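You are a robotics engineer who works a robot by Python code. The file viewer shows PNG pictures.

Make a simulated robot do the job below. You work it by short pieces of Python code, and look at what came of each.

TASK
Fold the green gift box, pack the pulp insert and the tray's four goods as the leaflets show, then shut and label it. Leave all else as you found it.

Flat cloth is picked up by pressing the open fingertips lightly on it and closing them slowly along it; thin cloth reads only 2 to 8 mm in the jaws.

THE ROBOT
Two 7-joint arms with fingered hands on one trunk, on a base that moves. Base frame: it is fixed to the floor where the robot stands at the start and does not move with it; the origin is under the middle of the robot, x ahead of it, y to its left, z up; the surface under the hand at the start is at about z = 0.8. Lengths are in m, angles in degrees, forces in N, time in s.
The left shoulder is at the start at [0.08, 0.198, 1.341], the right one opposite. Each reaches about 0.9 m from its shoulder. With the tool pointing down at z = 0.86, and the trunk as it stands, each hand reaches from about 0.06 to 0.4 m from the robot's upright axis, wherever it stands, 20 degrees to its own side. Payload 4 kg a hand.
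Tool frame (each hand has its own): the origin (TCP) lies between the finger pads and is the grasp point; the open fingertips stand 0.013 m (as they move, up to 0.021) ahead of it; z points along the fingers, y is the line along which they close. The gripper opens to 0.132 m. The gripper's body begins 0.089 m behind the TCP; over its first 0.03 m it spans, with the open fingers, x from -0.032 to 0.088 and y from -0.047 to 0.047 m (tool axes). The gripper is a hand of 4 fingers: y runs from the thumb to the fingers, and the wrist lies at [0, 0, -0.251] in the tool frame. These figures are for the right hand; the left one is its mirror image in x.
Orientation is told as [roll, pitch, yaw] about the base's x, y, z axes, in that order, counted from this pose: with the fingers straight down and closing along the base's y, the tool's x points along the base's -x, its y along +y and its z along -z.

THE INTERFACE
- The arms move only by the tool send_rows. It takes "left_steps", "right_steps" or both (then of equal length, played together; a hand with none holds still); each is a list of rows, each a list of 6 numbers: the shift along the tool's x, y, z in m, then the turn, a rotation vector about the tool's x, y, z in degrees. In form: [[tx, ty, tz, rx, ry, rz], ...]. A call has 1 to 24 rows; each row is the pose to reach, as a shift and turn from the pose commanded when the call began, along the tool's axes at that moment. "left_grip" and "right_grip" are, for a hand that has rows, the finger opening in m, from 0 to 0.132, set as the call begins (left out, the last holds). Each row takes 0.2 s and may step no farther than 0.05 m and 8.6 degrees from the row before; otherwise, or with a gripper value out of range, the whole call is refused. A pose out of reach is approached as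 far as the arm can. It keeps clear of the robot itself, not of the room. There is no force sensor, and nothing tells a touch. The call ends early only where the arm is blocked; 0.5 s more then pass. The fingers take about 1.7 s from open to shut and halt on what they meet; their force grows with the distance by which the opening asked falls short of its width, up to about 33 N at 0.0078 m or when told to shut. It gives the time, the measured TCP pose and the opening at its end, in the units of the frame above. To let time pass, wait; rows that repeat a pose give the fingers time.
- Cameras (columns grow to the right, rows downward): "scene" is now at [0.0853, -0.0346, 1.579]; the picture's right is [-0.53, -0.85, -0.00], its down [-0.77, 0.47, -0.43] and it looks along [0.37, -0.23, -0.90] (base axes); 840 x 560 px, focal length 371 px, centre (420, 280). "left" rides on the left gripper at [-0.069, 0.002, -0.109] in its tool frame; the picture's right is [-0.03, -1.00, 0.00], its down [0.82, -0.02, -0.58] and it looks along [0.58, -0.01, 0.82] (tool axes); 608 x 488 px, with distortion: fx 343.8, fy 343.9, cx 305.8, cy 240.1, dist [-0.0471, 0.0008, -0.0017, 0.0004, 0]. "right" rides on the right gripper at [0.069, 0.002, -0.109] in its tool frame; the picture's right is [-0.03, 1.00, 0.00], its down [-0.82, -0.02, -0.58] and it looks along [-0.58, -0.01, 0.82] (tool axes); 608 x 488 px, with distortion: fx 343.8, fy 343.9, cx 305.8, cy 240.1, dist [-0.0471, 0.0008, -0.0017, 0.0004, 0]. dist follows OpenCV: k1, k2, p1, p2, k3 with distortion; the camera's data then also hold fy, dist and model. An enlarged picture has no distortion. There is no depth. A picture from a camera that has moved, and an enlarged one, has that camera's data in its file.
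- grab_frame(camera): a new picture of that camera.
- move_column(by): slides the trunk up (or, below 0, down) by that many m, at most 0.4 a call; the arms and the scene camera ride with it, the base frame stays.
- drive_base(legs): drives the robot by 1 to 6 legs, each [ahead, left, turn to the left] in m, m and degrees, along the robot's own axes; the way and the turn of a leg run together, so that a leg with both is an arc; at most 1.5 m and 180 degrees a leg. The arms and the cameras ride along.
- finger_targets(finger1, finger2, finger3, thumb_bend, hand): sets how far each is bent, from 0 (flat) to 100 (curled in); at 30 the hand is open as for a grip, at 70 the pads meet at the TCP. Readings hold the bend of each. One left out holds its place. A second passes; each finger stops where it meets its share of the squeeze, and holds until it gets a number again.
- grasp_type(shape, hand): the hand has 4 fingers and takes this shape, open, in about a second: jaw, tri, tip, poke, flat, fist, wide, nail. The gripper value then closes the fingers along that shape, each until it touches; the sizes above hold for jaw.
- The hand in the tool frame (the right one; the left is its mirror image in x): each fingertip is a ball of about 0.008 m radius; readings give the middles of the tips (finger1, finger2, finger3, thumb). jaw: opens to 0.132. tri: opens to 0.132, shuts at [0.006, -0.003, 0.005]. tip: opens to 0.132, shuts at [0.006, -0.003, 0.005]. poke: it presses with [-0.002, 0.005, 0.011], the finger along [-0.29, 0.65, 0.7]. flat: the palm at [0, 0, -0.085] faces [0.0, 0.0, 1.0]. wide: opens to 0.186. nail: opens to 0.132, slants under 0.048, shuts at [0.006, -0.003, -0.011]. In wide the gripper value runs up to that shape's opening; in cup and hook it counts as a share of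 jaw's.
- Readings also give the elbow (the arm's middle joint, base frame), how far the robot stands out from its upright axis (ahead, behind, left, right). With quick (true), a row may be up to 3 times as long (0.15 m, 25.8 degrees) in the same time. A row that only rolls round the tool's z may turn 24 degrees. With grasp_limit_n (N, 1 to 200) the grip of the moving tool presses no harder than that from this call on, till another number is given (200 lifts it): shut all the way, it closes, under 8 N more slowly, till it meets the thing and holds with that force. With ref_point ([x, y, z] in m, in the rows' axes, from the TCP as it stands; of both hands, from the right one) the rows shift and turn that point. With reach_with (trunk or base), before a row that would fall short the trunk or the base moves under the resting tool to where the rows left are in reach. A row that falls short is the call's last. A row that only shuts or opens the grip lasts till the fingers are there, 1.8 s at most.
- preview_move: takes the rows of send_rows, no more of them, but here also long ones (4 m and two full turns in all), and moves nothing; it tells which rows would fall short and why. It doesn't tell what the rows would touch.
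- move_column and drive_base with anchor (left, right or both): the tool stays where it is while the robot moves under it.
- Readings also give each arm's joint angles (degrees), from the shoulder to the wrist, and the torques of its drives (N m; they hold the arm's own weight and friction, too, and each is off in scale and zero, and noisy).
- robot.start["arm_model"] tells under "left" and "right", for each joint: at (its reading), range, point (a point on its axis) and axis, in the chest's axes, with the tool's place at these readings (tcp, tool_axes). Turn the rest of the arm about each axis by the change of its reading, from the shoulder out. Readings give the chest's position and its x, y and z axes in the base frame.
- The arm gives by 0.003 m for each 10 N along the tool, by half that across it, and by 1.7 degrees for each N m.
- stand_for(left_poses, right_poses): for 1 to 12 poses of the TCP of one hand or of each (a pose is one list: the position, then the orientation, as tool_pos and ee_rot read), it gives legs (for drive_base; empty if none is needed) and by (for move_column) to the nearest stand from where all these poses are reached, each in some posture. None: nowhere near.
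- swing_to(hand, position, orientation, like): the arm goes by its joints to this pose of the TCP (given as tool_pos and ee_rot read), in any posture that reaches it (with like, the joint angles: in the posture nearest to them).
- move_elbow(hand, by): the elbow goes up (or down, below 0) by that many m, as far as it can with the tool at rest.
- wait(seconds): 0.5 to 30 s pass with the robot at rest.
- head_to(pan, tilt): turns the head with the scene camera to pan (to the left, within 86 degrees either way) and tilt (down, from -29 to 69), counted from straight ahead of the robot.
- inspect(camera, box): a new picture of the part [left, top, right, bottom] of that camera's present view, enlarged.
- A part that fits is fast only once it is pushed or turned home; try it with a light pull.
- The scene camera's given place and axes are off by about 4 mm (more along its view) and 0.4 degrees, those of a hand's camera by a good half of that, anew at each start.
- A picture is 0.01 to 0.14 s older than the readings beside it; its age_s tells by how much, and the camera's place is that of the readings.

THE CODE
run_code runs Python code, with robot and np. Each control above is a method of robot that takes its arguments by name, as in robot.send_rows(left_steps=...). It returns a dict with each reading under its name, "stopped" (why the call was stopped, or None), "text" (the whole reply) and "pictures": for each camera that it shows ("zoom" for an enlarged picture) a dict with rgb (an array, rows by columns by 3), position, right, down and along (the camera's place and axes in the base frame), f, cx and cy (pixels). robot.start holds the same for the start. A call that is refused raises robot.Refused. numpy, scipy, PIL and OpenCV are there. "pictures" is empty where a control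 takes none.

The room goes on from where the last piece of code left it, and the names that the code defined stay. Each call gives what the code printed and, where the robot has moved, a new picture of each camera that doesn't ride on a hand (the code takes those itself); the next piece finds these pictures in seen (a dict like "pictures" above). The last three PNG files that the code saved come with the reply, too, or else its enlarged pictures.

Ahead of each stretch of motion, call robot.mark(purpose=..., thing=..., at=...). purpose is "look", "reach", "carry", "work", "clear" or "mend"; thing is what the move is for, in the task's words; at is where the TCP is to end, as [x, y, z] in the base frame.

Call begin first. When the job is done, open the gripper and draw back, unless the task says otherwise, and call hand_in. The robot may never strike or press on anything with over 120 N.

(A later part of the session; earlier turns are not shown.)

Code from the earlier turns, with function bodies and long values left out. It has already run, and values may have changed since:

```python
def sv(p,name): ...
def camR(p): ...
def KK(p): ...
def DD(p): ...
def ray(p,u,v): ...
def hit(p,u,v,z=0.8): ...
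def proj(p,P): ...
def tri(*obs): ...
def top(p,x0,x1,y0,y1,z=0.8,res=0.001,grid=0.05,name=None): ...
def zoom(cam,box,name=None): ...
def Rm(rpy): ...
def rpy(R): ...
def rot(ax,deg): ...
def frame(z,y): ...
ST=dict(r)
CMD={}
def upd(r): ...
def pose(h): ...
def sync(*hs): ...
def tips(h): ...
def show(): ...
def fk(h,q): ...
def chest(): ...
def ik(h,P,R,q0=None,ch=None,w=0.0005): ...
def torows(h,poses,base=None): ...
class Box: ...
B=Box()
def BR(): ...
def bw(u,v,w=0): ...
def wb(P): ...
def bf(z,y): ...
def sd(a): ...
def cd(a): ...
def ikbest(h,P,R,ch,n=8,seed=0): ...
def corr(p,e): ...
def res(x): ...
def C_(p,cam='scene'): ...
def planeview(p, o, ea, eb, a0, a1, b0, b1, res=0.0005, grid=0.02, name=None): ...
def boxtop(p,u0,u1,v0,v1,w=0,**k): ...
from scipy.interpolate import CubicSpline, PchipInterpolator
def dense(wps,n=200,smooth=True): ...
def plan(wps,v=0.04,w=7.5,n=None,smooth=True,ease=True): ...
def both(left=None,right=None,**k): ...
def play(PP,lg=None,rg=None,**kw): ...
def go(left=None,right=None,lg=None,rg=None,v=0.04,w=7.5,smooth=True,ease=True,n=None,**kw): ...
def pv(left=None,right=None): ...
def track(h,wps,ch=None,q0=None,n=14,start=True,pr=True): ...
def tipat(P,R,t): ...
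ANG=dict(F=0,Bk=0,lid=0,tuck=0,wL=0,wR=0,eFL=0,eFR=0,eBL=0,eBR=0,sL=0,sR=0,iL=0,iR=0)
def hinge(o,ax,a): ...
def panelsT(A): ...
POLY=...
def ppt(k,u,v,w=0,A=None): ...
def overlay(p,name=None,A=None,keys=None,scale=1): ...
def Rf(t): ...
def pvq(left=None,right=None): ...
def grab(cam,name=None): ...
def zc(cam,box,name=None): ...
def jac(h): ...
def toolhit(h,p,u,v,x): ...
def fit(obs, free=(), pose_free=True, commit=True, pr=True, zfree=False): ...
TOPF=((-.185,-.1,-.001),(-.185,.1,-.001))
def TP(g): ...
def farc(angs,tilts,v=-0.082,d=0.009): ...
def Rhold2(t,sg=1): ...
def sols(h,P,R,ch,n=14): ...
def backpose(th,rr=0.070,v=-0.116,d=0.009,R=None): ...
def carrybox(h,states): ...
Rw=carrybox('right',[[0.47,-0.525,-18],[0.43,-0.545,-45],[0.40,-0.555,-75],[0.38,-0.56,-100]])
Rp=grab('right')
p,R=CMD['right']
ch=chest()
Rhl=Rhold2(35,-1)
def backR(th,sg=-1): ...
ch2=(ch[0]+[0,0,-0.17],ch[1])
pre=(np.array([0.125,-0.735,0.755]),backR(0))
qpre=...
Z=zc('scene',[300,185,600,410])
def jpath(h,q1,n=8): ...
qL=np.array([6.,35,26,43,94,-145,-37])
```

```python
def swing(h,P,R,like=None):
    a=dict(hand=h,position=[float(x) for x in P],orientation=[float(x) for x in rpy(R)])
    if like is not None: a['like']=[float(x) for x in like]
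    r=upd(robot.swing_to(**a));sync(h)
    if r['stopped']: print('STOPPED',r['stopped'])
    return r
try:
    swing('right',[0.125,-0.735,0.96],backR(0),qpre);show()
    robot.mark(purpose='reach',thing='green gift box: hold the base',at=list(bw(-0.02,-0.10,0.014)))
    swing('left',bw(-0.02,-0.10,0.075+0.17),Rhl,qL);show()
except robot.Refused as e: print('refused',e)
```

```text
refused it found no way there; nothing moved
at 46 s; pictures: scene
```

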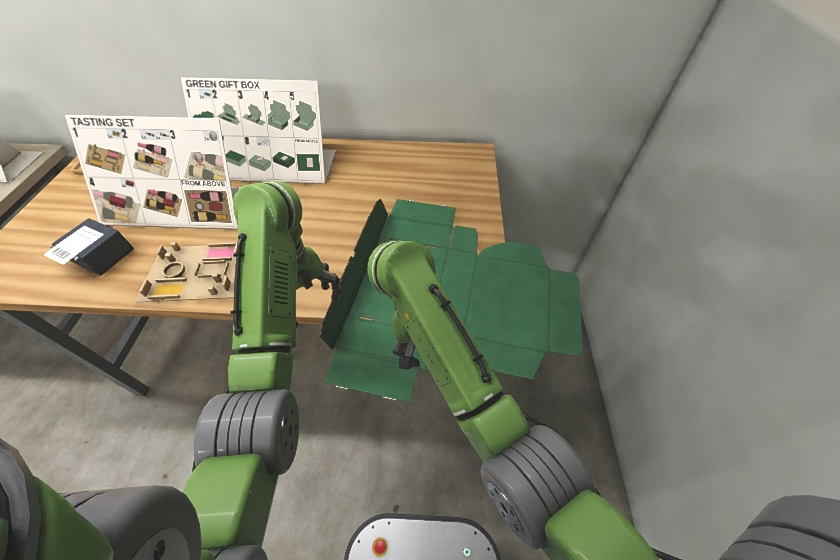

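```python
def pv1(h,P,R): return ' | '.join(l for l in robot.preview_move(**{h+'_steps':torows(h,[(np.array(P),R)])})['text'].split('\n') if 'fingertips' not in l)
for P in([0.125,-0.735,0.96],[0.16,-0.735,0.96],[0.22,-0.75,1.0]):
    print(P,pv1('right',P,backR(0)))
print(robot.stand_for(right_poses=[[0.125,-0.735,0.96]+list(rpy(backR(0)))])['text'])
```

```text
[0.125, -0.735, 0.96] every row is in reach
[0.16, -0.735, 0.96] right hand would fall short: row 1 (row 1: joint 5 at its end (1 is at the shoulder); short by 0.03 m and 31.0 degrees; another posture of the arm reaches the last pose; with reach_with the robot looks for a place from which the rows are in reach)
[0.22, -0.75, 1.0] right hand would fall short: row 1 (row 1: joint 5 at its end (1 is at the shoulder); short by 0.054 m and 36.0 degrees; another posture of the arm reaches the last pose; with reach_with the robot looks for a place from which the rows are in reach)
legs: [[0.0, -0.075, 0.0]]
by: 0.0
at 46 s; pictures: scene
```

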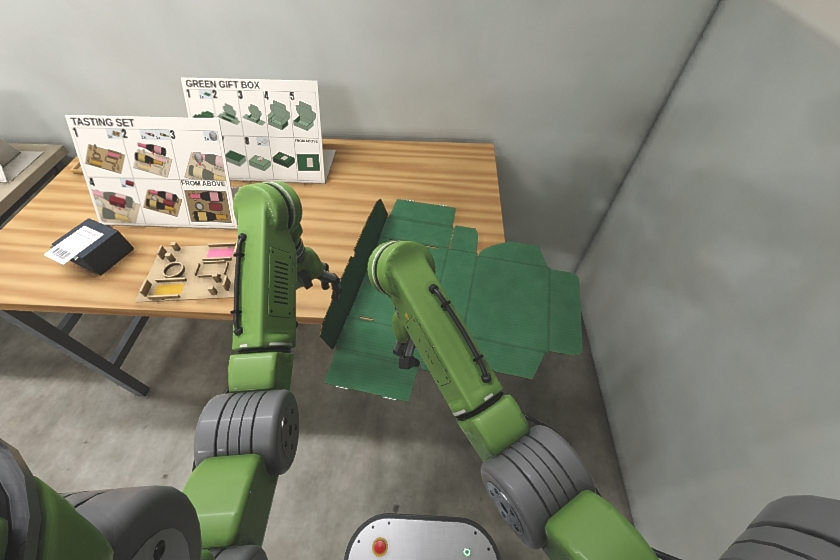

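```python
def devi(h,q1):
    q0=np.array(ST[h+'_joint angles']);c,C=chest();Ps=np.array([c+C@fk(h,q0+(q1-q0)*t)[0] for t in np.linspace(0,1,21)])
    a,b=Ps[0],Ps[-1];d=b-a;t=np.clip((Ps-a)@d/(d@d),0,1);return np.linalg.norm(Ps-a-t[:,None]*d,axis=1).max().round(3),(min(a[2],b[2])-Ps[:,2].min()).round(3)
done=False
for P,az,pit in[([0.17,-0.70,0.98],0,0),([0.20,-0.70,0.98],0,-8),([0.24,-0.72,0.98],-5,-12)]:
    R=rot('z',az)@backR(0);R=rot(np.cross(R[:,2],[0,0,1]),pit)@R
    q,e=ik('right',P,R,qpre);print(P,q.round(0),e,devi('right',q))
    if q[5]<-15 and devi('right',q)[0]<0.2 and devi('right',q)[1]<0.05:
        try: swing('right',P,R,q);done=True;show();break
        except robot.Refused as e: print('refused',e)
```

```text
[0.17, -0.7, 0.98] [ -5. -34.  23.  90. 139. -37. 140.] 1.1422238283888464e-06 (np.float64(0.167), np.float64(0.04))
refused it found no way there; nothing moved
[0.2, -0.7, 0.98] [ -4. -38.  38.  84. 114. -31. 161.] 3.554022150795844e-06 (np.float64(0.164), np.float64(0.014))
left [ 0.1909 -0.393   0.9607] [-0.2, 0.0, 45.1] grip 0.0814 err [ 0.0019 -0.0005 -0.0009] q [7.0, -5.3, 65.8, 53.8, 117.3, 151.3, -114.9]
right [ 0.2007 -0.6995  0.9796] [-101.2, -79.9, 130.9] grip 0.0397 err [0. 0. 0.] q [-4.5, -44.6, 50.0, 75.6, 120.6, -31.8, 154.1]
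base [-0.329, -0.6464, 0.6] chest [-0.3267, -0.6475, 1.3385] stopped None t 49.6
at 50 s; pictures: scene
```

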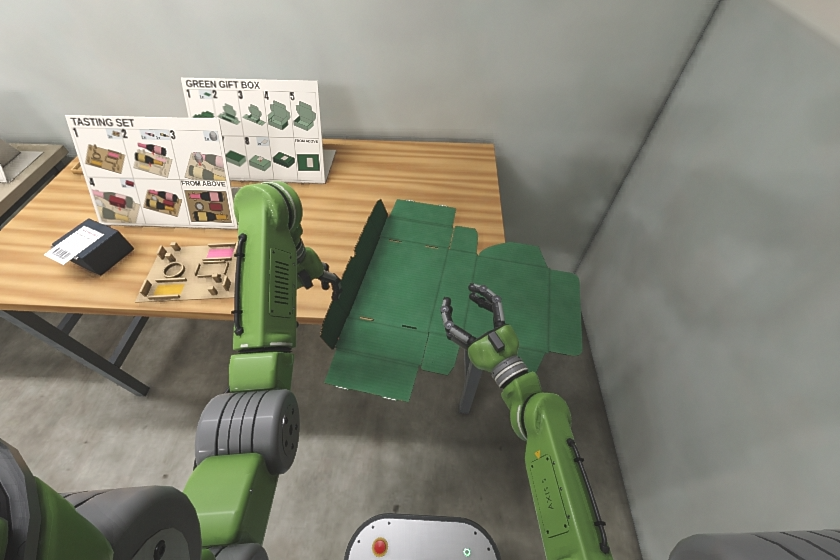

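```python
robot.mark(purpose='reach',thing='green gift box: hold the base',at=list(bw(-0.02,-0.10,0.014)))
print(devi('left',qL))
try: swing('left',bw(-0.02,-0.10,0.075+0.17),Rhl,qL);show()
except robot.Refused as e: print('refused',e)
```

```text
(np.float64(0.398), np.float64(0.0))
left [ 0.2843 -0.5226  1.0481] [35.0, -0.1, 170.0] grip 0.0813 err [0. 0. 0.] q [6.7, 31.4, 54.7, 17.8, 93.4, -144.5, -38.4]
right [ 0.2005 -0.6995  0.9798] [-101.3, -79.9, 131.0] grip 0.0397 err [-0.0002  0.      0.0002] q [-4.4, -45.4, 51.1, 75.8, 119.9, -31.7, 154.8]
base [-0.329, -0.6464, 0.6] chest [-0.3259, -0.6474, 1.3343] stopped None t 55.9
at 56 s; pictures: scene
```

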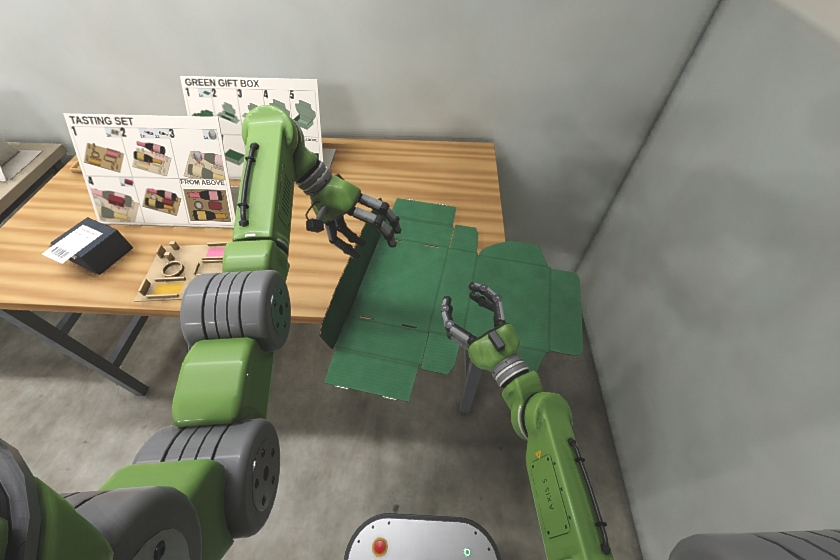

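```python
Rcur=CMD['right'][1]
Rw=[(np.array([0.122,-0.733,0.945]),Rcur)];Lw=[(bw(-0.02,-0.10,0.035+0.17),Rhl)]
track('right',Rw,n=2);print(pvq(left=Lw,right=Rw))
robot.mark(purpose='reach',thing='green gift box: base and back wall',at=[0.122,-0.733,0.775])
r=go(left=Lw,right=Rw,lg=0.0,rg=0.0,v=0.02,grasp_limit_n=200);show()
print(tips('right'),tips('left'))
```

```text
0.0000 [ -4. -45.  51.  75. 120. -32. 155.] elb [-0.31 -0.85  1.05] wr [-0.02 -0.82  0.97]
0.0000 [ -0. -49.  45.  81. 124. -38. 153.] elb [-0.35 -0.84  1.05] wr [-0.06 -0.84  0.95]
0.0000 [  6. -51.  40.  85. 127. -46. 153.] elb [-0.38 -0.83  1.06] wr [-0.1  -0.86  0.94]
every row is in reach
left [ 0.2861 -0.5236  1.0052] [35.0, -0.2, 170.1] grip 0.0362 err [ 0.0011 -0.0007 -0.0023] q [6.5, 30.6, 48.0, 22.1, 88.6, -139.1, -44.3]
right [ 0.1214 -0.7332  0.9456] [-101.2, -79.9, 130.9] grip 0.0003 err [-0.0006 -0.0002  0.0006] q [6.1, -53.9, 44.0, 82.4, 127.7, -46.9, 151.8]
base [-0.329, -0.6464, 0.6] chest [-0.3262, -0.6476, 1.3343] stopped None t 57.6
[[ 0.1249 -0.7257  0.9262]
 [ 0.1216 -0.7234  0.9623]
 [ 0.1287 -0.7346  0.9649]
 [ 0.1321 -0.7374  0.9285]] [[ 0.264  -0.5462  1.0169]
 [ 0.2991 -0.5524  1.0152]
 [ 0.308  -0.5079  0.984 ]
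 [ 0.2716 -0.5025  0.985 ]]
at 58 s; pictures: scene
```

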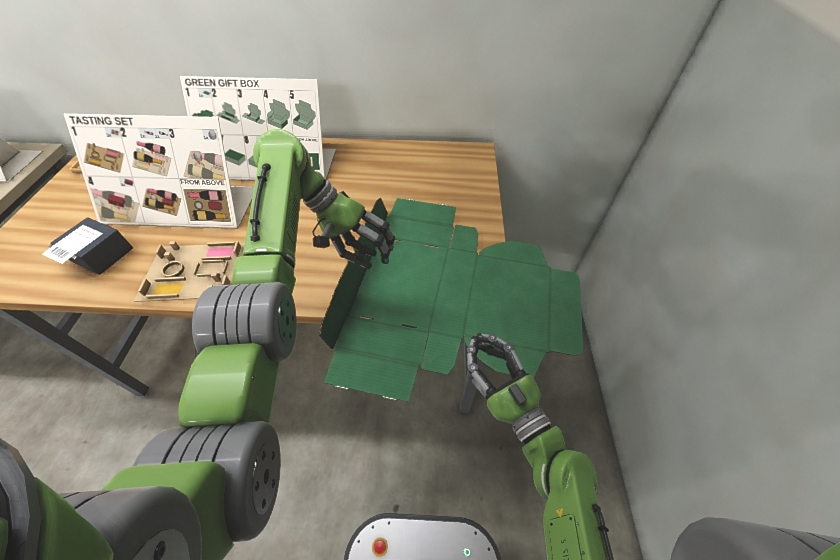

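```python
r=upd(robot.move_column(by=-0.165));sync();show()
print(wb(tips('right')),wb(tips('left')),ST['left_joint torques'],ST['right_joint torques'])
Z=zc('scene',[290,160,620,420]);overlay(Z,'z1.png');Lp=grab('left');overlay(Lp,'l.png');Rp=grab('right','r.png')
```

```text
left [ 0.287  -0.5242  0.9986] [35.0, -0.1, 170.1] grip 0.0002 err [0. 0. 0.] q [6.6, 30.5, 47.5, 23.0, 88.7, -139.2, -44.1]
right [ 0.1206 -0.7342  0.9383] [-101.5, -79.9, 131.2] grip 0.0003 err [0. 0. 0.] q [6.1, -53.8, 43.8, 82.1, 128.1, -47.0, 151.3]
base [-0.329, -0.6464, 0.6] chest [-0.3256, -0.6468, 1.3279] stopped None t 59.2
[[ 0.2106 -0.2234  0.1175]
 [ 0.2089 -0.2265  0.1526]
 [ 0.216  -0.2214  0.1536]
 [ 0.2182 -0.2173  0.1191]] [[-0.0116 -0.1161  0.1963]
 [-0.0145 -0.0799  0.1955]
 [-0.0211 -0.0794  0.1903]
 [-0.0198 -0.1151  0.1916]] [0.38, 25.06, 12.36, 7.11, 0.45, 0.49, 0.09] [0.01, -0.28, 7.07, 5.41, 0.71, -0.35, -0.17]
at 59 s; pictures: scene, z1.png, l.png, r.png
```

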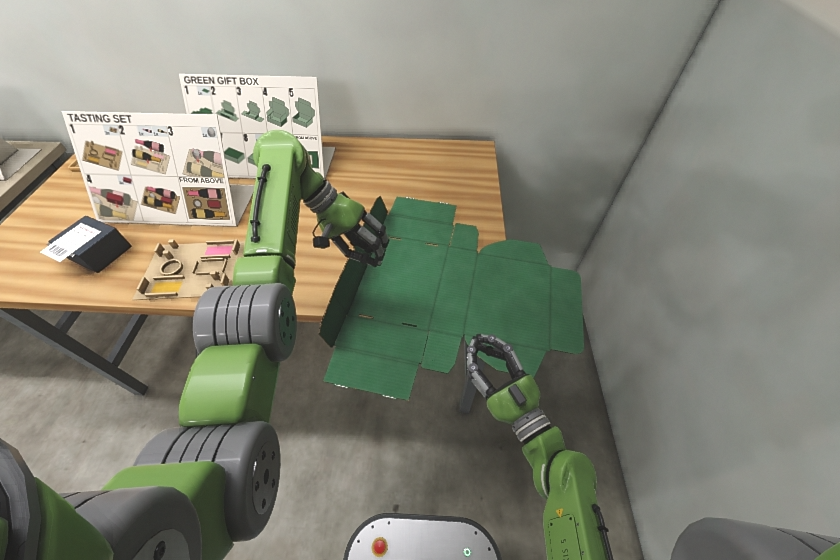

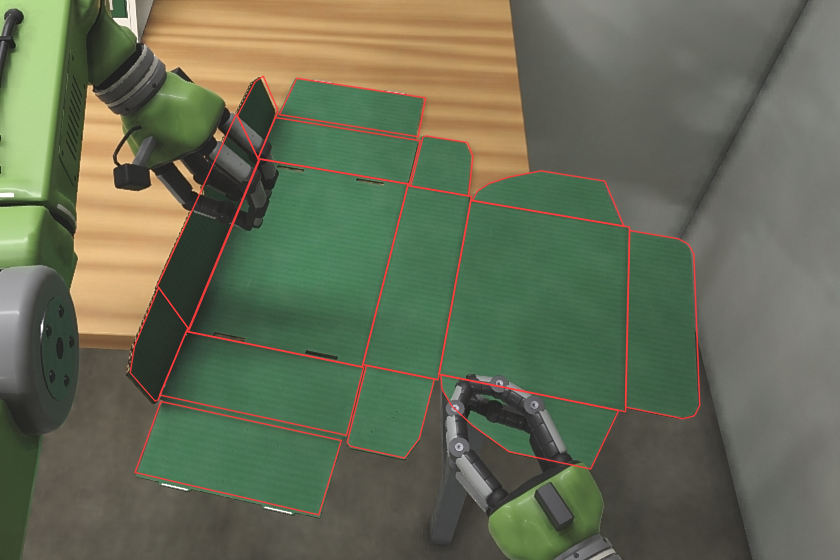

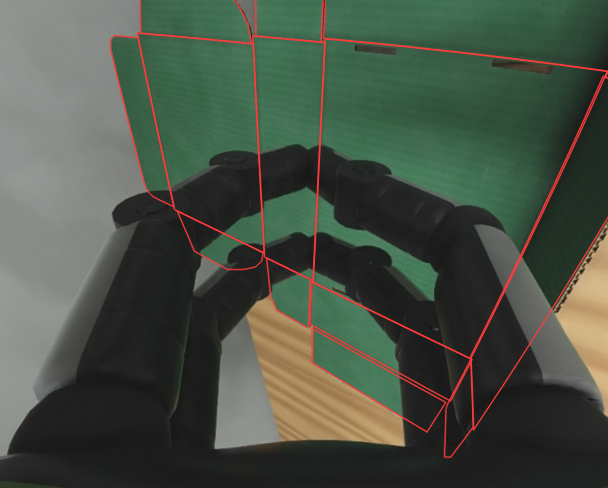

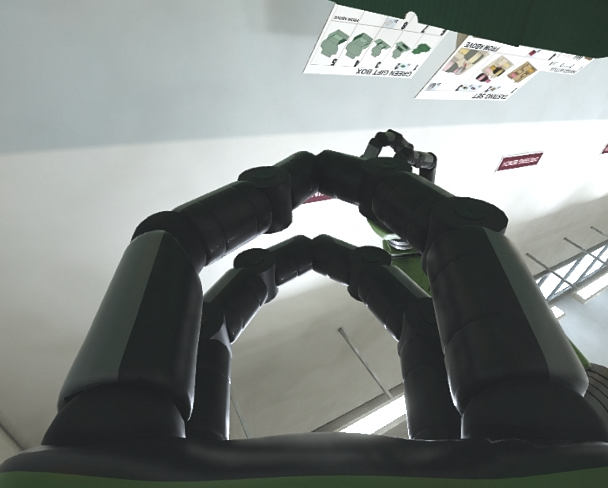

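```python
print(r['text'])
```

```text
clock: 59.2
left_tool_pos: [0.287, -0.5242, 0.9986]
left_ee_rot: [35.0, -0.1, 170.1]
left_grip_width: 0.0002
left_shape: jaw
left_bend: [71.0, 72.0, 72.0, 70.0]
left_fingertips: [[-0.0183, 0.0062, 0.0041], [0.0179, 0.0035, 0.0031], [0.0184, -0.0049, 0.0036], [-0.0173, -0.0032, 0.0033]]
left_joint angles: [6.6, 30.5, 47.5, 23.0, 88.7, -139.2, -44.1]
left_joint torques: [0.38, 25.06, 12.36, 7.11, 0.45, 0.49, 0.09]
left_elbow: [0.0064, -0.4175, 1.184]
right_tool_pos: [0.1206, -0.7342, 0.9383]
right_ee_rot: [-101.5, -79.9, 131.2]
right_grip_width: 0.0003
right_shape: jaw
right_bend: [71.0, 72.0, 71.0, 70.0]
right_fingertips: [[0.0176, 0.0066, 0.0046], [-0.0176, 0.0038, 0.0045], [-0.0171, -0.005, 0.0039], [0.0177, -0.0033, 0.0044]]
right_joint angles: [6.1, -53.8, 43.8, 82.1, 128.1, -47.0, 151.3]
right_joint torques: [0.01, -0.28, 7.07, 5.41, 0.71, -0.35, -0.17]
right_elbow: [-0.3736, -0.8304, 1.0529]
right hand out of reach, approached as far as the arm can: row 1 (row 1: the arm would meet the robot's body; short by 0.157 m and 0.0 degrees)
trunk travel left (down, up): [-0.736, 0.104]
robot x, y, heading: [-0.329, -0.6464, 0.6]
stands out: [0.704, 0.275, 0.321, 0.275]
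chest position: [-0.3256, -0.6468, 1.3279]
chest axes: [[1.0, 0.0051, -0.0018], [-0.0051, 1.0, -0.0002], [0.0018, 0.0002, 1.0]]
head pan, tilt: [3.0, 52.9]
at 59 s; pictures: none, as the robot has not moved
```

```python
Rw=[(np.array([0.128,-0.727,0.865]),rot('z',-3)@Rcur)];Lw=[(bw(-0.02,-0.10,0.125),Rhl)]
track('right',Rw,n=2);track('left',Lw,n=2);print(pvq(left=Lw,right=Rw))
r=go(left=Lw,right=Rw,v=0.03);show()
if not r['stopped']:
    r=upd(robot.move_column(by=-0.10));sync();show();print([l for l in r['text'].split('\n') if 'reach' in l])
print(wb(tips('right')),wb(tips('left')))
```

```text
0.0000 [  7. -54.  44.  82. 128. -47. 152.] elb [-0.37 -0.83  1.06] wr [-0.1  -0.86  0.93]
0.0000 [  3. -48.  38.  77. 137. -45. 141.] elb [-0.36 -0.84  1.04] wr [-0.1  -0.85  0.89]
0.0000 [ -1. -41.  32.  72. 148. -45. 130.] elb [-0.35 -0.84  1.03] wr [-0.1  -0.84  0.86]
0.0000 [   6.   31.   47.   23.   88. -139.  -44.] elb [ 0.01 -0.42  1.18] wr [ 0.31 -0.38  1.2 ]
0.0000 [   6.   31.   41.   26.   84. -134.  -50.] elb [ 0.01 -0.42  1.16] wr [ 0.31 -0.38  1.17]
0.0000 [   6.   31.   35.   28.   80. -129.  -56.] elb [ 0.01 -0.42  1.15] wr [ 0.31 -0.38  1.13]
every row is in reach
left [ 0.2845 -0.5232  0.9284] [35.1, 0.2, 169.9] grip 0.0002 err [-0.0005 -0.0003  0.0009] q [6.7, 30.7, 35.6, 27.7, 80.6, -129.0, -55.6]
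right [ 0.1279 -0.7267  0.8638] [-100.4, -79.8, 127.2] grip 0.0003 err [-0.0001  0.0003 -0.0012] q [-0.9, -41.0, 31.1, 72.5, 147.2, -44.7, 130.0]
base [-0.329, -0.6464, 0.6] chest [-0.3257, -0.6469, 1.3279] stopped None t 60.6
left [ 0.2847 -0.5231  0.8274] [35.1, 0.2, 170.0] grip 0.0002 err [0. 0. 0.] q [6.7, 30.8, 35.1, 28.5, 81.0, -129.5, -55.1]
right [ 0.1274 -0.7277  0.7643] [-100.3, -79.9, 127.2] grip 0.0003 err [0. 0. 0.] q [-0.8, -41.1, 31.2, 72.5, 147.0, -44.7, 130.2]
base [-0.329, -0.6464, 0.6] chest [-0.327, -0.6475, 1.228] stopped None t 62.3
[]
[[ 0.2031 -0.2176 -0.0565]
 [ 0.2012 -0.2206 -0.0214]
 [ 0.2086 -0.2158 -0.0204]
 [ 0.2111 -0.2119 -0.0549]] [[-0.0124 -0.1186  0.025 ]
 [-0.0151 -0.0824  0.0244]
 [-0.0217 -0.0818  0.0192]
 [-0.0205 -0.1175  0.0203]]
at 62 s; pictures: scene
```

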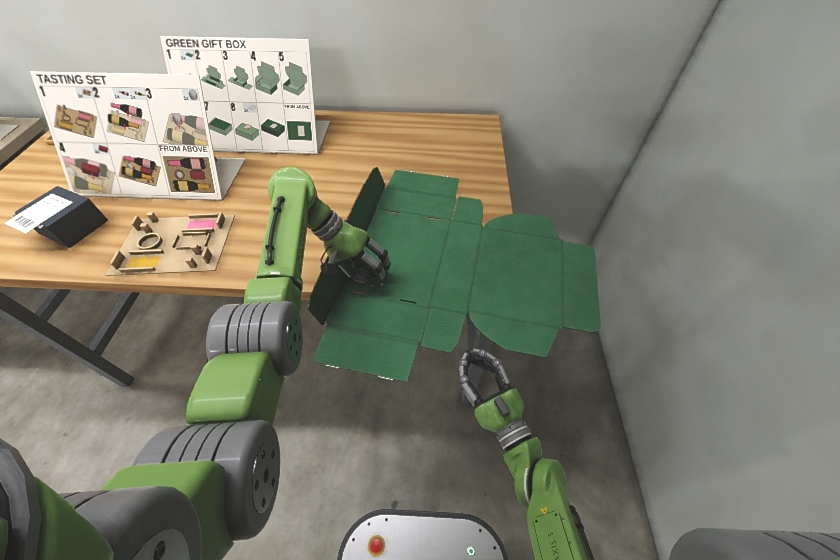

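```python
BEAK=[np.array([sx*.018,sy*.005,.004]) for sx in(1,-1) for sy in(1,-1)]
def backR(th,sg=-1):
    pit=np.interp(th,[0,45,90,130,165],[8,2,-12,-32,-48]); az=np.interp(th,[0,45,90,165],[43,47,48,45])
    z=np.array([-sd(az)*cd(pit),cd(az)*cd(pit),sd(pit)]);y=np.array([-cd(az),-sd(az),0])
    return bf(z,y)@rot('z',sg*np.interp(th,[0,90,165],[8,95,150]))
Rw=[(backpose(-14)[0]+[-0.05,-0.012,0],rot('z',-2)@backR(0))]+[backpose(t) for t in np.arange(-12,170,12)]
track('right',Rw,n=10);print(pvq(right=Rw))
# clearance of hand points from the wall plane
HP=np.array([[sx*.029,sy*y,z] for sx in(1,-1) for sy in(1,-1) for y,z in[(.03,-.015),(.05,-.048),(.047,-.09),(.047,-.14)]]+[[-.06,0,-.105],[-.06,0,-.15],[.088,.02,-.11],[.088,-.02,-.11]])
for th in range(0,170,15):
    P,R=backpose(th);X=wb(P+HP@R.T);n=np.array([sd(th),0,-cd(th)]);er=np.array([cd(th),0,sd(th)]);d=(X-[.102,0,0])@n;i=d.argmin()
    print(th,wb(P),'min d %.3f'%d[i],HP[i],'r,v',((X[i]-[.102,0,0])@er).round(3),X[i,1].round(3),'min w %.3f'%X[:,2].min())
```

```text
0.0000 [ -0. -41.  31.  72. 147. -45. 131.] elb [-0.35 -0.84  0.93] wr [-0.1  -0.84  0.76]
0.0000 [  1. -24.  25.  58. 152. -57. 134.] elb [-0.27 -0.84  0.91] wr [-0.03 -0.85  0.72]
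0.0000 [  1. -17.  27.  54. 146. -55. 139.] elb [-0.23 -0.84  0.91] wr [ 0.03 -0.85  0.74]
0.0000 [  3. -21.  31.  61. 133. -52. 131.] elb [-0.24 -0.84  0.91] wr [ 0.03 -0.86  0.78]
0.0000 [  4. -24.  34.  67. 120. -49. 124.] elb [-0.25 -0.84  0.92] wr [ 0.04 -0.86  0.82]
0.0000 [  2. -27.  40.  73. 103. -45. 121.] elb [-0.25 -0.84  0.92] wr [ 0.05 -0.85  0.86]
0.0000 [ -2. -28.  43.  78.  82. -43. 122.] elb [-0.25 -0.84  0.93] wr [ 0.06 -0.83  0.91]
0.0000 [ -8. -28.  48.  80.  59. -47. 130.] elb [-0.24 -0.84  0.93] wr [ 0.07 -0.8   0.95]
0.0000 [-14. -25.  54.  77.  42. -57. 137.] elb [-0.21 -0.83  0.95] wr [ 0.09 -0.76  0.99]
0.0000 [-20. -18.  56.  70.  33. -68. 137.] elb [-0.17 -0.82  0.96] wr [ 0.11 -0.71  1.02]
0.0000 [-24. -10.  55.  62.  30. -78. 131.] elb [-0.14 -0.8   0.97] wr [ 0.13 -0.67  1.03]
every row is in reach
0 [ 0.1742 -0.1159 -0.0289] min d -0.015 [-0.06   0.    -0.105] r,v 0.143 -0.204 min w -0.133
15 [ 0.1778 -0.1135 -0.0097] min d 0.000 [-0.029 -0.03  -0.015] r,v 0.104 -0.115 min w -0.110
30 [ 0.1764 -0.1111  0.0101] min d 0.002 [-0.029 -0.03  -0.015] r,v 0.105 -0.119 min w -0.080
45 [ 0.1701 -0.1088  0.0291] min d 0.005 [-0.029 -0.03  -0.015] r,v 0.104 -0.123 min w -0.045
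60 [ 0.1595 -0.1074  0.0462] min d 0.007 [-0.029 -0.03  -0.015] r,v 0.103 -0.127 min w -0.009
75 [ 0.1448 -0.1061  0.0602] min d 0.009 [-0.029 -0.03  -0.015] r,v 0.102 -0.131 min w 0.013
90 [ 0.1267 -0.1052  0.0701] min d 0.010 [-0.029 -0.03  -0.015] r,v 0.1 -0.135 min w 0.029
105 [ 0.107  -0.1048  0.0742] min d 0.012 [-0.029 -0.03  -0.015] r,v 0.099 -0.136 min w 0.037
120 [ 0.0866 -0.1043  0.0728] min d 0.014 [-0.029 -0.03  -0.015] r,v 0.098 -0.138 min w 0.043
135 [ 0.0671 -0.1038  0.0662] min d 0.016 [-0.029 -0.03  -0.015] r,v 0.096 -0.14 min w 0.040
150 [ 0.0499 -0.1036  0.0547] min d 0.018 [-0.029  0.03  -0.015] r,v 0.036 -0.128 min w 0.033
165 [ 0.0364 -0.1038  0.0398] min d 0.016 [-0.029  0.03  -0.015] r,v 0.035 -0.124 min w 0.024
at 62 s; pictures: scene
```

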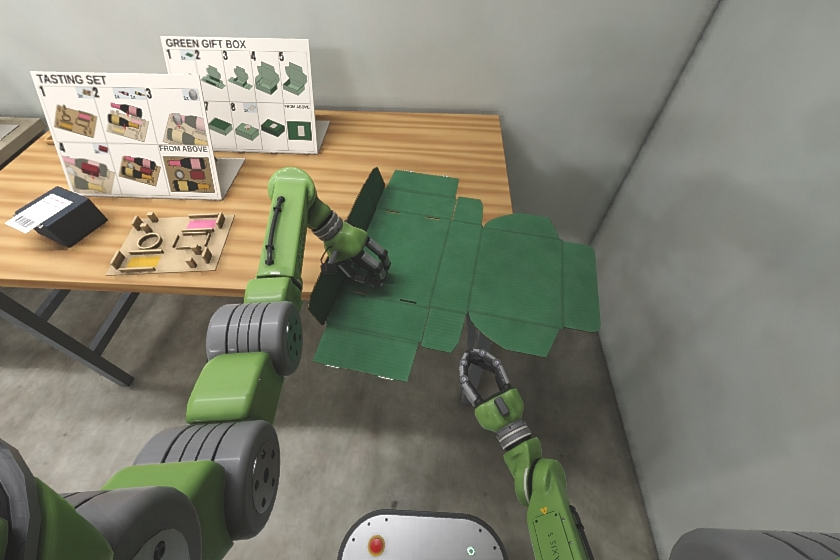

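```python
def bp(t): return backpose(t,v=np.interp(t,[45,100],[-0.123,-0.117]))
tl0=np.array(ST['left_joint torques'])
robot.mark(purpose='reach',thing='green gift box: base and back wall',at=list(bp(-14)[0]))
r=go(left=[(bw(-0.02,-0.10,0.007),Rhl)],right=[(bp(-14)[0]+[-0.05,-0.012,0],rot('z',-2)@backR(0)),bp(-14)],v=0.03);show()
print(np.array(ST['left_joint torques'])-tl0,jac('left')[:,2],wb(tips('left')),ST['left_fingertips'])
Z=zc('scene',[280,150,640,420]);overlay(Z,'z1.png');
```

```text
left [ 0.2848 -0.5225  0.816 ] [34.7, 0.7, 170.1] grip 0.0002 err [-0.0002  0.0004  0.0065] q [6.7, 31.5, 32.4, 29.1, 78.9, -126.7, -57.8]
right [ 0.2302 -0.7047  0.7566] [-134.2, -78.5, 166.7] grip 0.0003 err [0.0013 0.0002 0.0002] q [-0.6, -13.5, 22.5, 51.4, 150.7, -56.9, 134.8]
base [-0.3291, -0.6464, 0.6] chest [-0.328, -0.6471, 1.228] stopped None t 64.4
[-0.25 -8.29 -3.54 -2.53 -1.52 -0.22  0.05] [-0.0006  0.5225  0.4346  0.2678  0.1378  0.0688 -0.    ] [[-0.0129 -0.1186  0.0134]
 [-0.0135 -0.0825  0.0133]
 [-0.022  -0.0825  0.0085]
 [-0.0198 -0.1179  0.0087]] [[-0.0183, 0.0062, 0.0041], [0.0177, 0.0055, 0.0043], [0.0177, -0.0043, 0.0034], [-0.0177, -0.0021, 0.0041]]
at 64 s; pictures: scene, z1.png
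```

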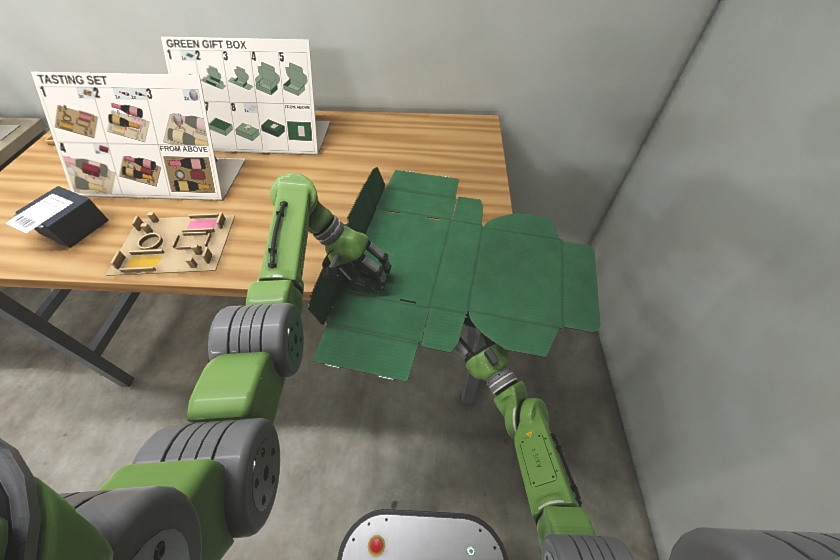

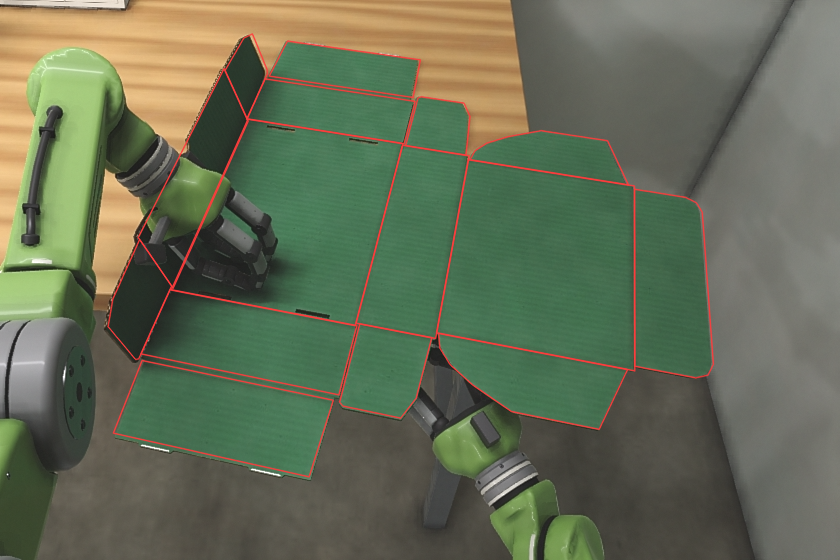

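```python
robot.mark(purpose='work',thing='green gift box: fold the back wall up',at=list(bp(100)[0]))
Rr=plan([CMD['right']]+[bp(t) for t in np.arange(-6,101,7.57)],v=0.018,w=7)
PL=(bw(-0.02,-0.10,0.002),Rhl)
r=play(dict(right=Rr,left=[PL]*len(Rr)));show()
print(np.array(ST['left_joint torques'])-tl0,wb(tips('left')),wb(tips('right')))
Z=zc('scene',[280,130,640,400]);overlay(Z,'z1.png',A=dict(Bk=100));Lp=grab('left');overlay(Lp,'l.png',A=dict(Bk=100));
```

```text
left [ 0.2865 -0.5209  0.8157] [34.6, 0.9, 170.1] grip 0.0002 err [0.0015 0.002  0.0112] q [6.8, 32.2, 31.4, 29.1, 78.3, -126.0, -58.6]
right [ 0.2573 -0.654   0.8787] [-72.9, 12.3, 131.4] grip 0.0003 err [ 0.0014 -0.0004  0.0028] q [-7.7, -33.0, 57.0, 73.3, 61.6, -43.9, 125.8]
base [-0.329, -0.6464, 0.6] chest [-0.3298, -0.6472, 1.2264] stopped None t 68.1
[ -0.35 -12.46  -7.22  -5.38  -2.8   -0.78  -0.04] [[-0.0142 -0.1167  0.0137]
 [-0.0148 -0.0811  0.0135]
 [-0.0232 -0.0813  0.0079]
 [-0.0218 -0.1179  0.0092]] [[ 0.1237 -0.0883  0.0725]
 [ 0.1013 -0.1151  0.0676]
 [ 0.0989 -0.1149  0.0761]
 [ 0.1204 -0.0881  0.0818]]
at 68 s; pictures: scene, z1.png, l.png
```

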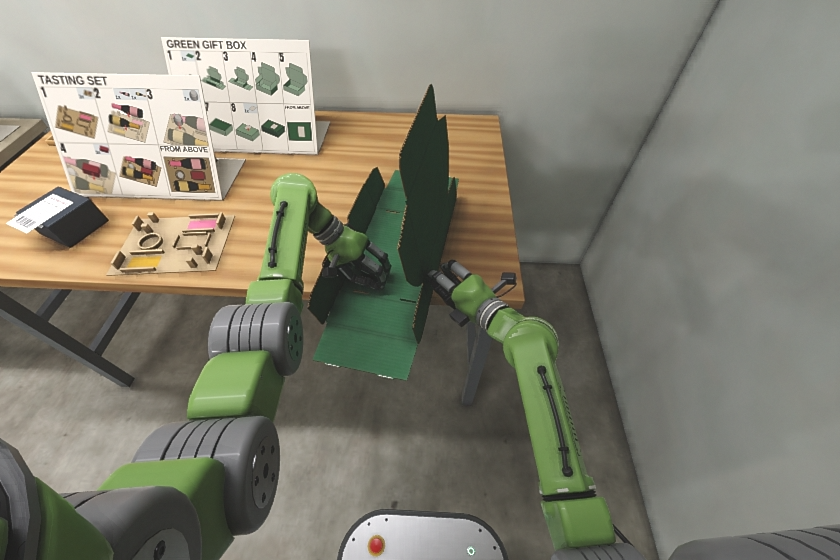

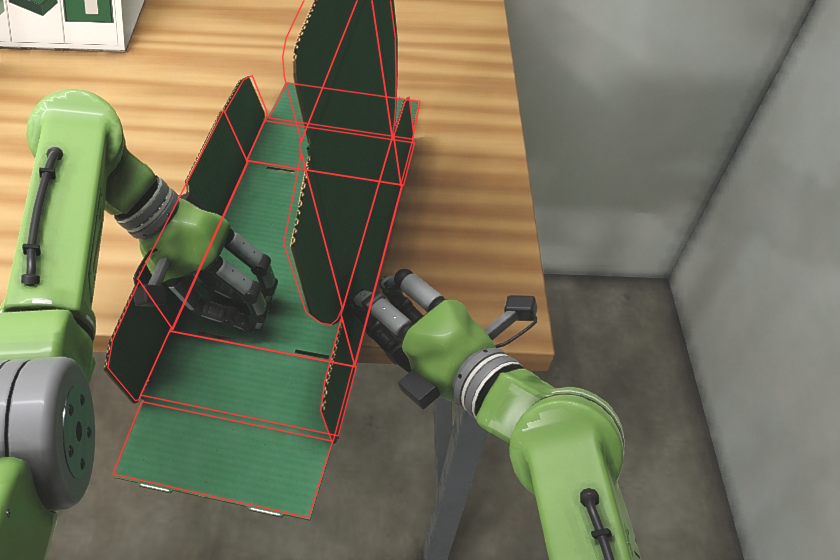

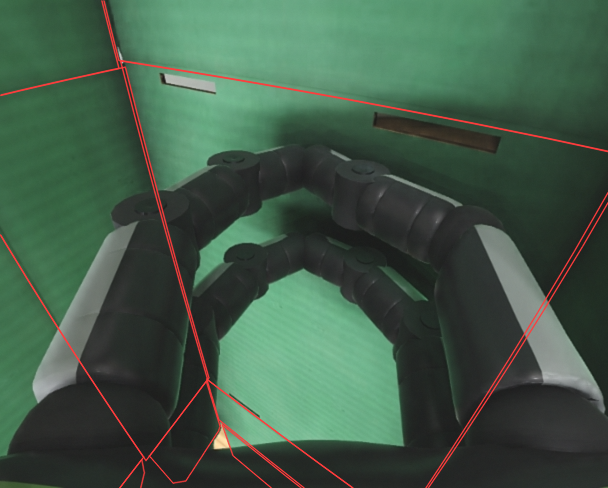

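```python
robot.mark(purpose='work',thing='green gift box: overfold the back wall',at=list(bp(165)[0]))
tr0=np.array(ST['right_joint torques'])
r=go(right=[bp(t) for t in np.arange(107.5,146,7.5)],v=0.016);show()
print(tr0,ST['right_joint torques'],wb(tips('left')),wb(tips('right')))
Z=zc('scene',[230,110,590,380]);overlay(Z,'z1.png',A=dict(Bk=145,lid=-20));Lp=grab('left');overlay(Lp,'l.png',A=dict(Bk=145,lid=-20));Rp=grab('right');overlay(Rp,'r.png',A=dict(Bk=145,lid=-20));
```

```text
left [ 0.2866 -0.5209  0.8157] [34.5, 1.0, 170.0] grip 0.0002 err [0.0016 0.002  0.0112] q [6.8, 32.4, 31.2, 29.0, 78.2, -125.9, -58.8]
right [ 0.2694 -0.6017  0.8701] [-41.5, 34.2, 157.8] grip 0.0003 err [ 0.0021 -0.0054  0.0086] q [-19.8, -23.3, 67.4, 61.6, 32.3, -65.6, 134.2]
base [-0.3291, -0.6465, 0.6] chest [-0.3296, -0.6482, 1.227] stopped None t 70.0
[-2.03  6.66 12.79  6.4   0.83  0.66 -0.09] [-5.68, 5.62, 8.26, 1.57, 1.36, 0.08, -0.11] [[-0.0142 -0.1166  0.0137]
 [-0.0148 -0.081   0.0136]
 [-0.0232 -0.0812  0.0079]
 [-0.0218 -0.1178  0.0092]] [[ 0.0661 -0.0836  0.071 ]
 [ 0.0578 -0.1126  0.0528]
 [ 0.0511 -0.1144  0.0583]
 [ 0.0582 -0.0856  0.0766]]
at 70 s; pictures: scene, z1.png, l.png, r.png
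```

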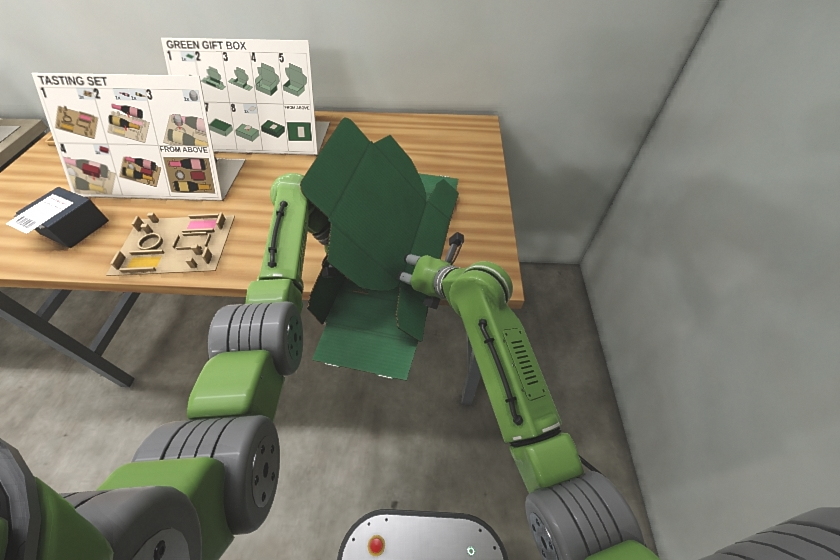

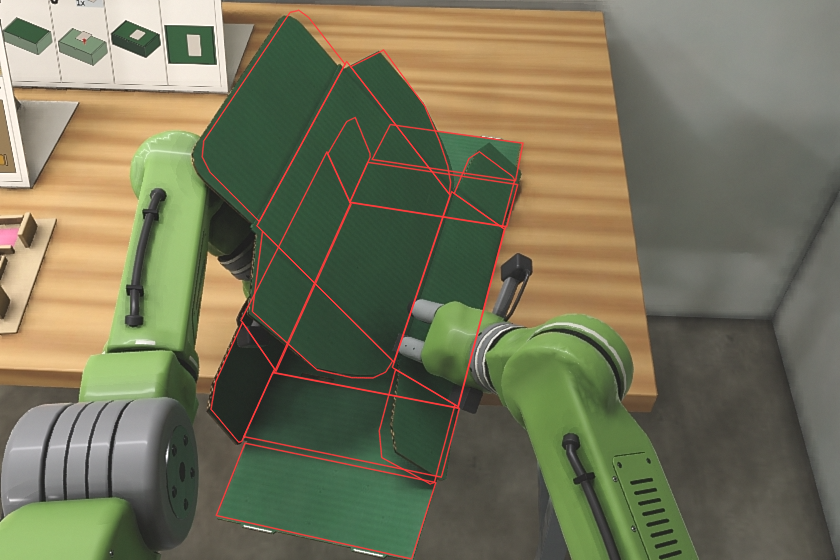

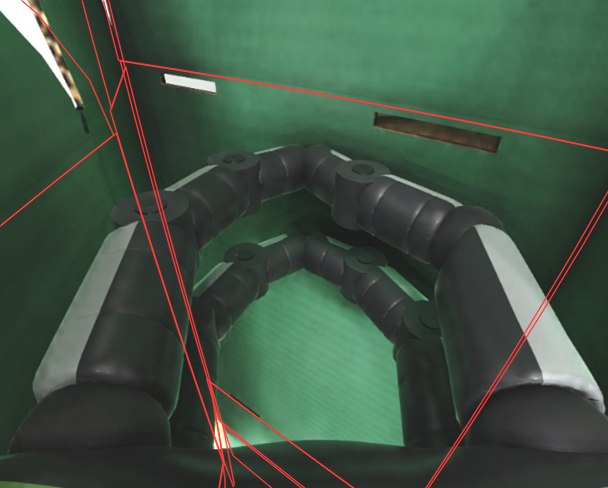

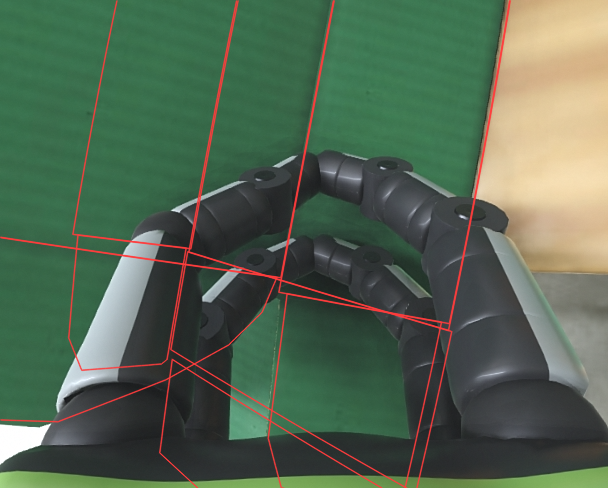

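```python
ANG.update(Bk=135,lid=-10)
fit([(Z,'eBR',(.167,-.2345),(394,450)),(Z,'eBL',(.167,.2345),(487,143)),(Z,'wL',(.353,.2035),(380,51)),(Z,'lid',(.386,.1305),(341,66)),(Z,'lid',(.386,-.1305),(256,223)),
 (Z,'tuck',((.463,.1),(.463,-.1)),(240,68)),(Lp,'lid',(.187,-.1305),(82,106))],free=['Bk','lid','tuck'],pose_free=False)
overlay(Z,'z1.png');overlay(Lp,'l.png');print(jac('right')[:,:3]@BR())
```

```text
c [ 0.38   -0.56    0.8025] psi -100.0 {'Bk': 135.9, 'lid': -5.4, 'tuck': 9.7} res mm [-6.2  4.  -4.   5.3 -0.1 -2.9 -0.4 -5.4 -5.5  2.1  1.5 -4.4 12.4]
[[ 0.4672  0.3304  0.0007]
 [-0.1792  0.3083  0.5708]
 [-0.1019  0.1746  0.6369]
 [-0.0541  0.0923  0.4939]
 [-0.1675 -0.1134  0.0498]
 [-0.0962  0.0945  0.1709]
 [-0.      0.      0.    ]]
at 70 s; pictures: z1.png, l.png
```

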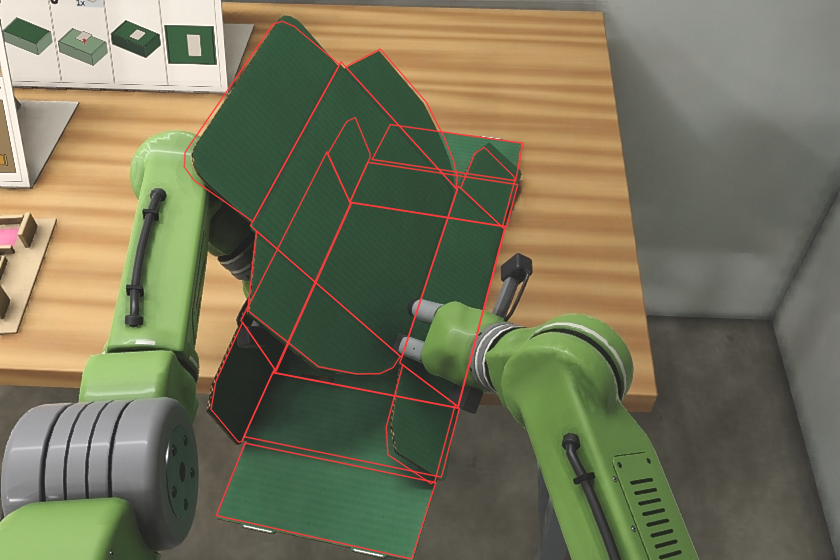

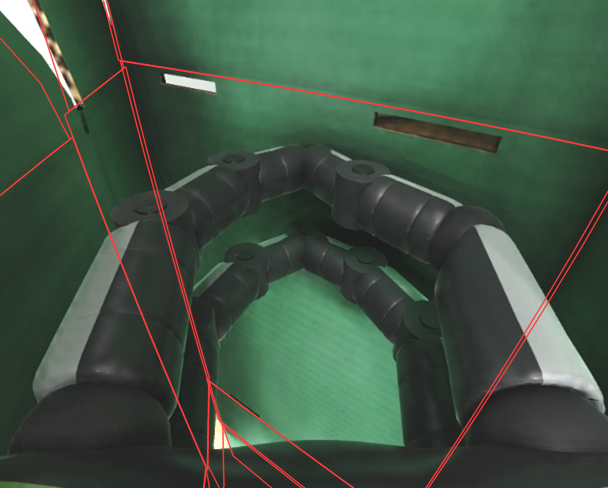

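```python
for n,uv in dict(DIP=(232,160),PIP=(150,208),DIPr=(362,168)).items(): print('L closed',n,toolhit('left',Lp,*uv,-0.029))
for n,uv in dict(DIP=(264,177),DIPr=(387,165),PIPr=(467,213)).items(): print('R closed',n,toolhit('right',Rp,*uv,0.029))
# finger joints (y,z) against opening: tip, DIP, PIP, MCP
FG={0.0:[(.005,.004),(.020,-.017),(.037,-.047),(.036,-.092)],0.05:[(.031,.005),(.040,-.018),(.048,-.048),(.036,-.092)],0.08:[(.048,.005),(.052,-.019),(.055,-.049),(.036,-.092)],0.132:[(.074,.005),(.068,-.021),(.059,-.051),(.036,-.092)]}
def spheres(h,g):
    gs=sorted(FG);J=np.array([[np.interp(g,gs,[FG[k][j][c] for k in gs]) for c in(0,1)] for j in range(4)]);rad=[.0085,.0105,.012,.012];out=[]
    for sx in(1,-1):
        for sy in(1,-1):
            for j in range(3):
                for t in np.linspace(0,1,4 if j else 3,endpoint=(j==2)):
                    q=J[j]+(J[j+1]-J[j])*t;out.append([sx*.018,sy*q[0],q[1],rad[j]+(rad[j+1]-rad[j])*t])
    m=1 if h=='right' else -1
    for x in(-.02,0,.02):
        for y in(-.032,-.011,.011,.032):
            for z in(-.10,-.125): out.append([x,y,z,.015])
    for z in(-.155,-.18,-.205): out.append([0,0,z,.035])
    out.append([0,0,-.245,.055])
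    for z in(-.118,-.14): out.append([-m*.045,0,z,.013])
    out+=[[m*.072,.002,-.118,.019],[m*.05,0,-.13,.012]]
    return np.array(out)
def pdist(k,S,A=None):
    # distance of world spheres S(n,4) to panel k
    T=panelsT({**ANG,**(A or {})})[k];X=(wb(S[:,:3])-T[:3,3])@T[:3,:3];pl=np.array(POLY[k]);d2=np.full(len(X),1e9);ins=np.zeros(len(X),bool)
    for a,b in zip(pl,np.roll(pl,-1,0)):
        t=np.clip((X[:,:2]-a)@(b-a)/((b-a)@(b-a)),0,1);d2=np.minimum(d2,np.linalg.norm(X[:,:2]-a-t[:,None]*(b-a),axis=1))
        with np.errstate(all='ignore'): ins^=((a[1]>X[:,1])!=(b[1]>X[:,1]))&(X[:,0]<(b[0]-a[0])*(X[:,1]-a[1])/(b[1]-a[1])+a[0])
    d2[ins]=0;return np.hypot(d2,X[:,2]+0.00125)-0.00125-S[:,3],X
def wsph(h,P,R,g):
    S=spheres(h,g);return np.c_[P+S[:,:3]@R.T,S[:,3]]
def touch(h,k,uv,R,g,A,t=(0,0,.004),side=-1,extra=0.0):
    # put tool point t over panel point uv and back off along the normal until the hand just touches
    T=panelsT({**ANG,**A})[k];n=side*BR()@T[:3,2];P0=ppt(k,uv[0],uv[1],0,A)-R@np.array(t)
    d=0.10
    for _ in range(60):
        m=pdist(k,wsph(h,P0+n*d,R,g),A)[0].min()
        if m<1e-4 or d<-0.02: break
        d-=m
    return P0+n*(d+extra),R
def report(h,P,R,g,A,other=None,skip=()):
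    S=wsph(h,P,R,g);o={}
    for k in POLY:
        if k in skip: continue
        d,X=pdist(k,S,A);i=d.argmin()
        if d[i]<0.012: o[k]=(round(float(d[i]),3),tuple(X[i,:2].round(3).tolist()),int(i))
    if other is not None: o['hand']=round(float((np.linalg.norm(S[:,None,:3]-other[None,:,:3],axis=2)-S[:,None,3]-other[None,:,3]).min()),3)
    return o
ANG.update(Bk=66,lid=0,tuck=0)
def earR(az,pit):
    z=np.array([-sd(az)*cd(pit),cd(az)*cd(pit),sd(pit)]);x=np.array([cd(az),sd(az),0]);return BR()@np.array([x,np.cross(z,x),z]).T
OL=wsph('left',*pose('left'),0);EP=[]
for e,az,pit,wa,rho in[(0,30,-25,66,.062),(25,25,-32,67,.066),(50,15,-38,68,.068),(75,8,-42,68,.068),(100,3,-46,66,.068),(125,0,-50,62,.07),(140,0,-52,59,.072),(155,0,-52,56,.075)]:
    A=dict(eBR=e,Bk=wa);P,R=touch('right','eBR',(.145,-.1375-rho),earR(az,pit),0,A);EP.append((P,R));print(e,wb(P).round(3),report('right',P,R,0,A,OL))
```

```text
L closed DIP [-0.029   0.0234 -0.0132]
L closed PIP [-0.029   0.0369 -0.0412]
L closed DIPr [-0.029  -0.0137 -0.0169]
R closed DIP [ 0.029  -0.0147 -0.0235]
R closed DIPr [ 0.029   0.0204 -0.0172]
R closed PIPr [ 0.029   0.0332 -0.0447]
0 [ 0.152 -0.203  0.026] {'eBR': (0.0, (0.173, -0.222), 37), 'hand': 0.155}
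25 [ 0.117 -0.212  0.042] {'eBR': (0.0, (0.166, -0.226), 36), 'hand': 0.13}
50 [ 0.084 -0.201  0.056] {'eBR': (0.0, (0.165, -0.231), 36), 'hand': 0.096}
75 [ 0.061 -0.173  0.065] {'eBR': (-0.0, (0.142, -0.223), 33), 'hand': 0.059}
100 [ 0.056 -0.145  0.07 ] {'eBR': (-0.0, (0.155, -0.192), 11), 'hand': 0.04}
125 [ 0.061 -0.117  0.073] {'eBR': (-0.0, (0.156, -0.198), 11), 'hand': 0.04}
140 [ 0.069 -0.1    0.072] {'eBR': (0.0, (0.157, -0.204), 11), 'hand': 0.048}
155 [ 0.082 -0.082  0.068] {'eBR': (-0.0, (0.158, -0.21), 11), 'hand': 0.059}
at 70 s; pictures: none, as the robot has not moved
```

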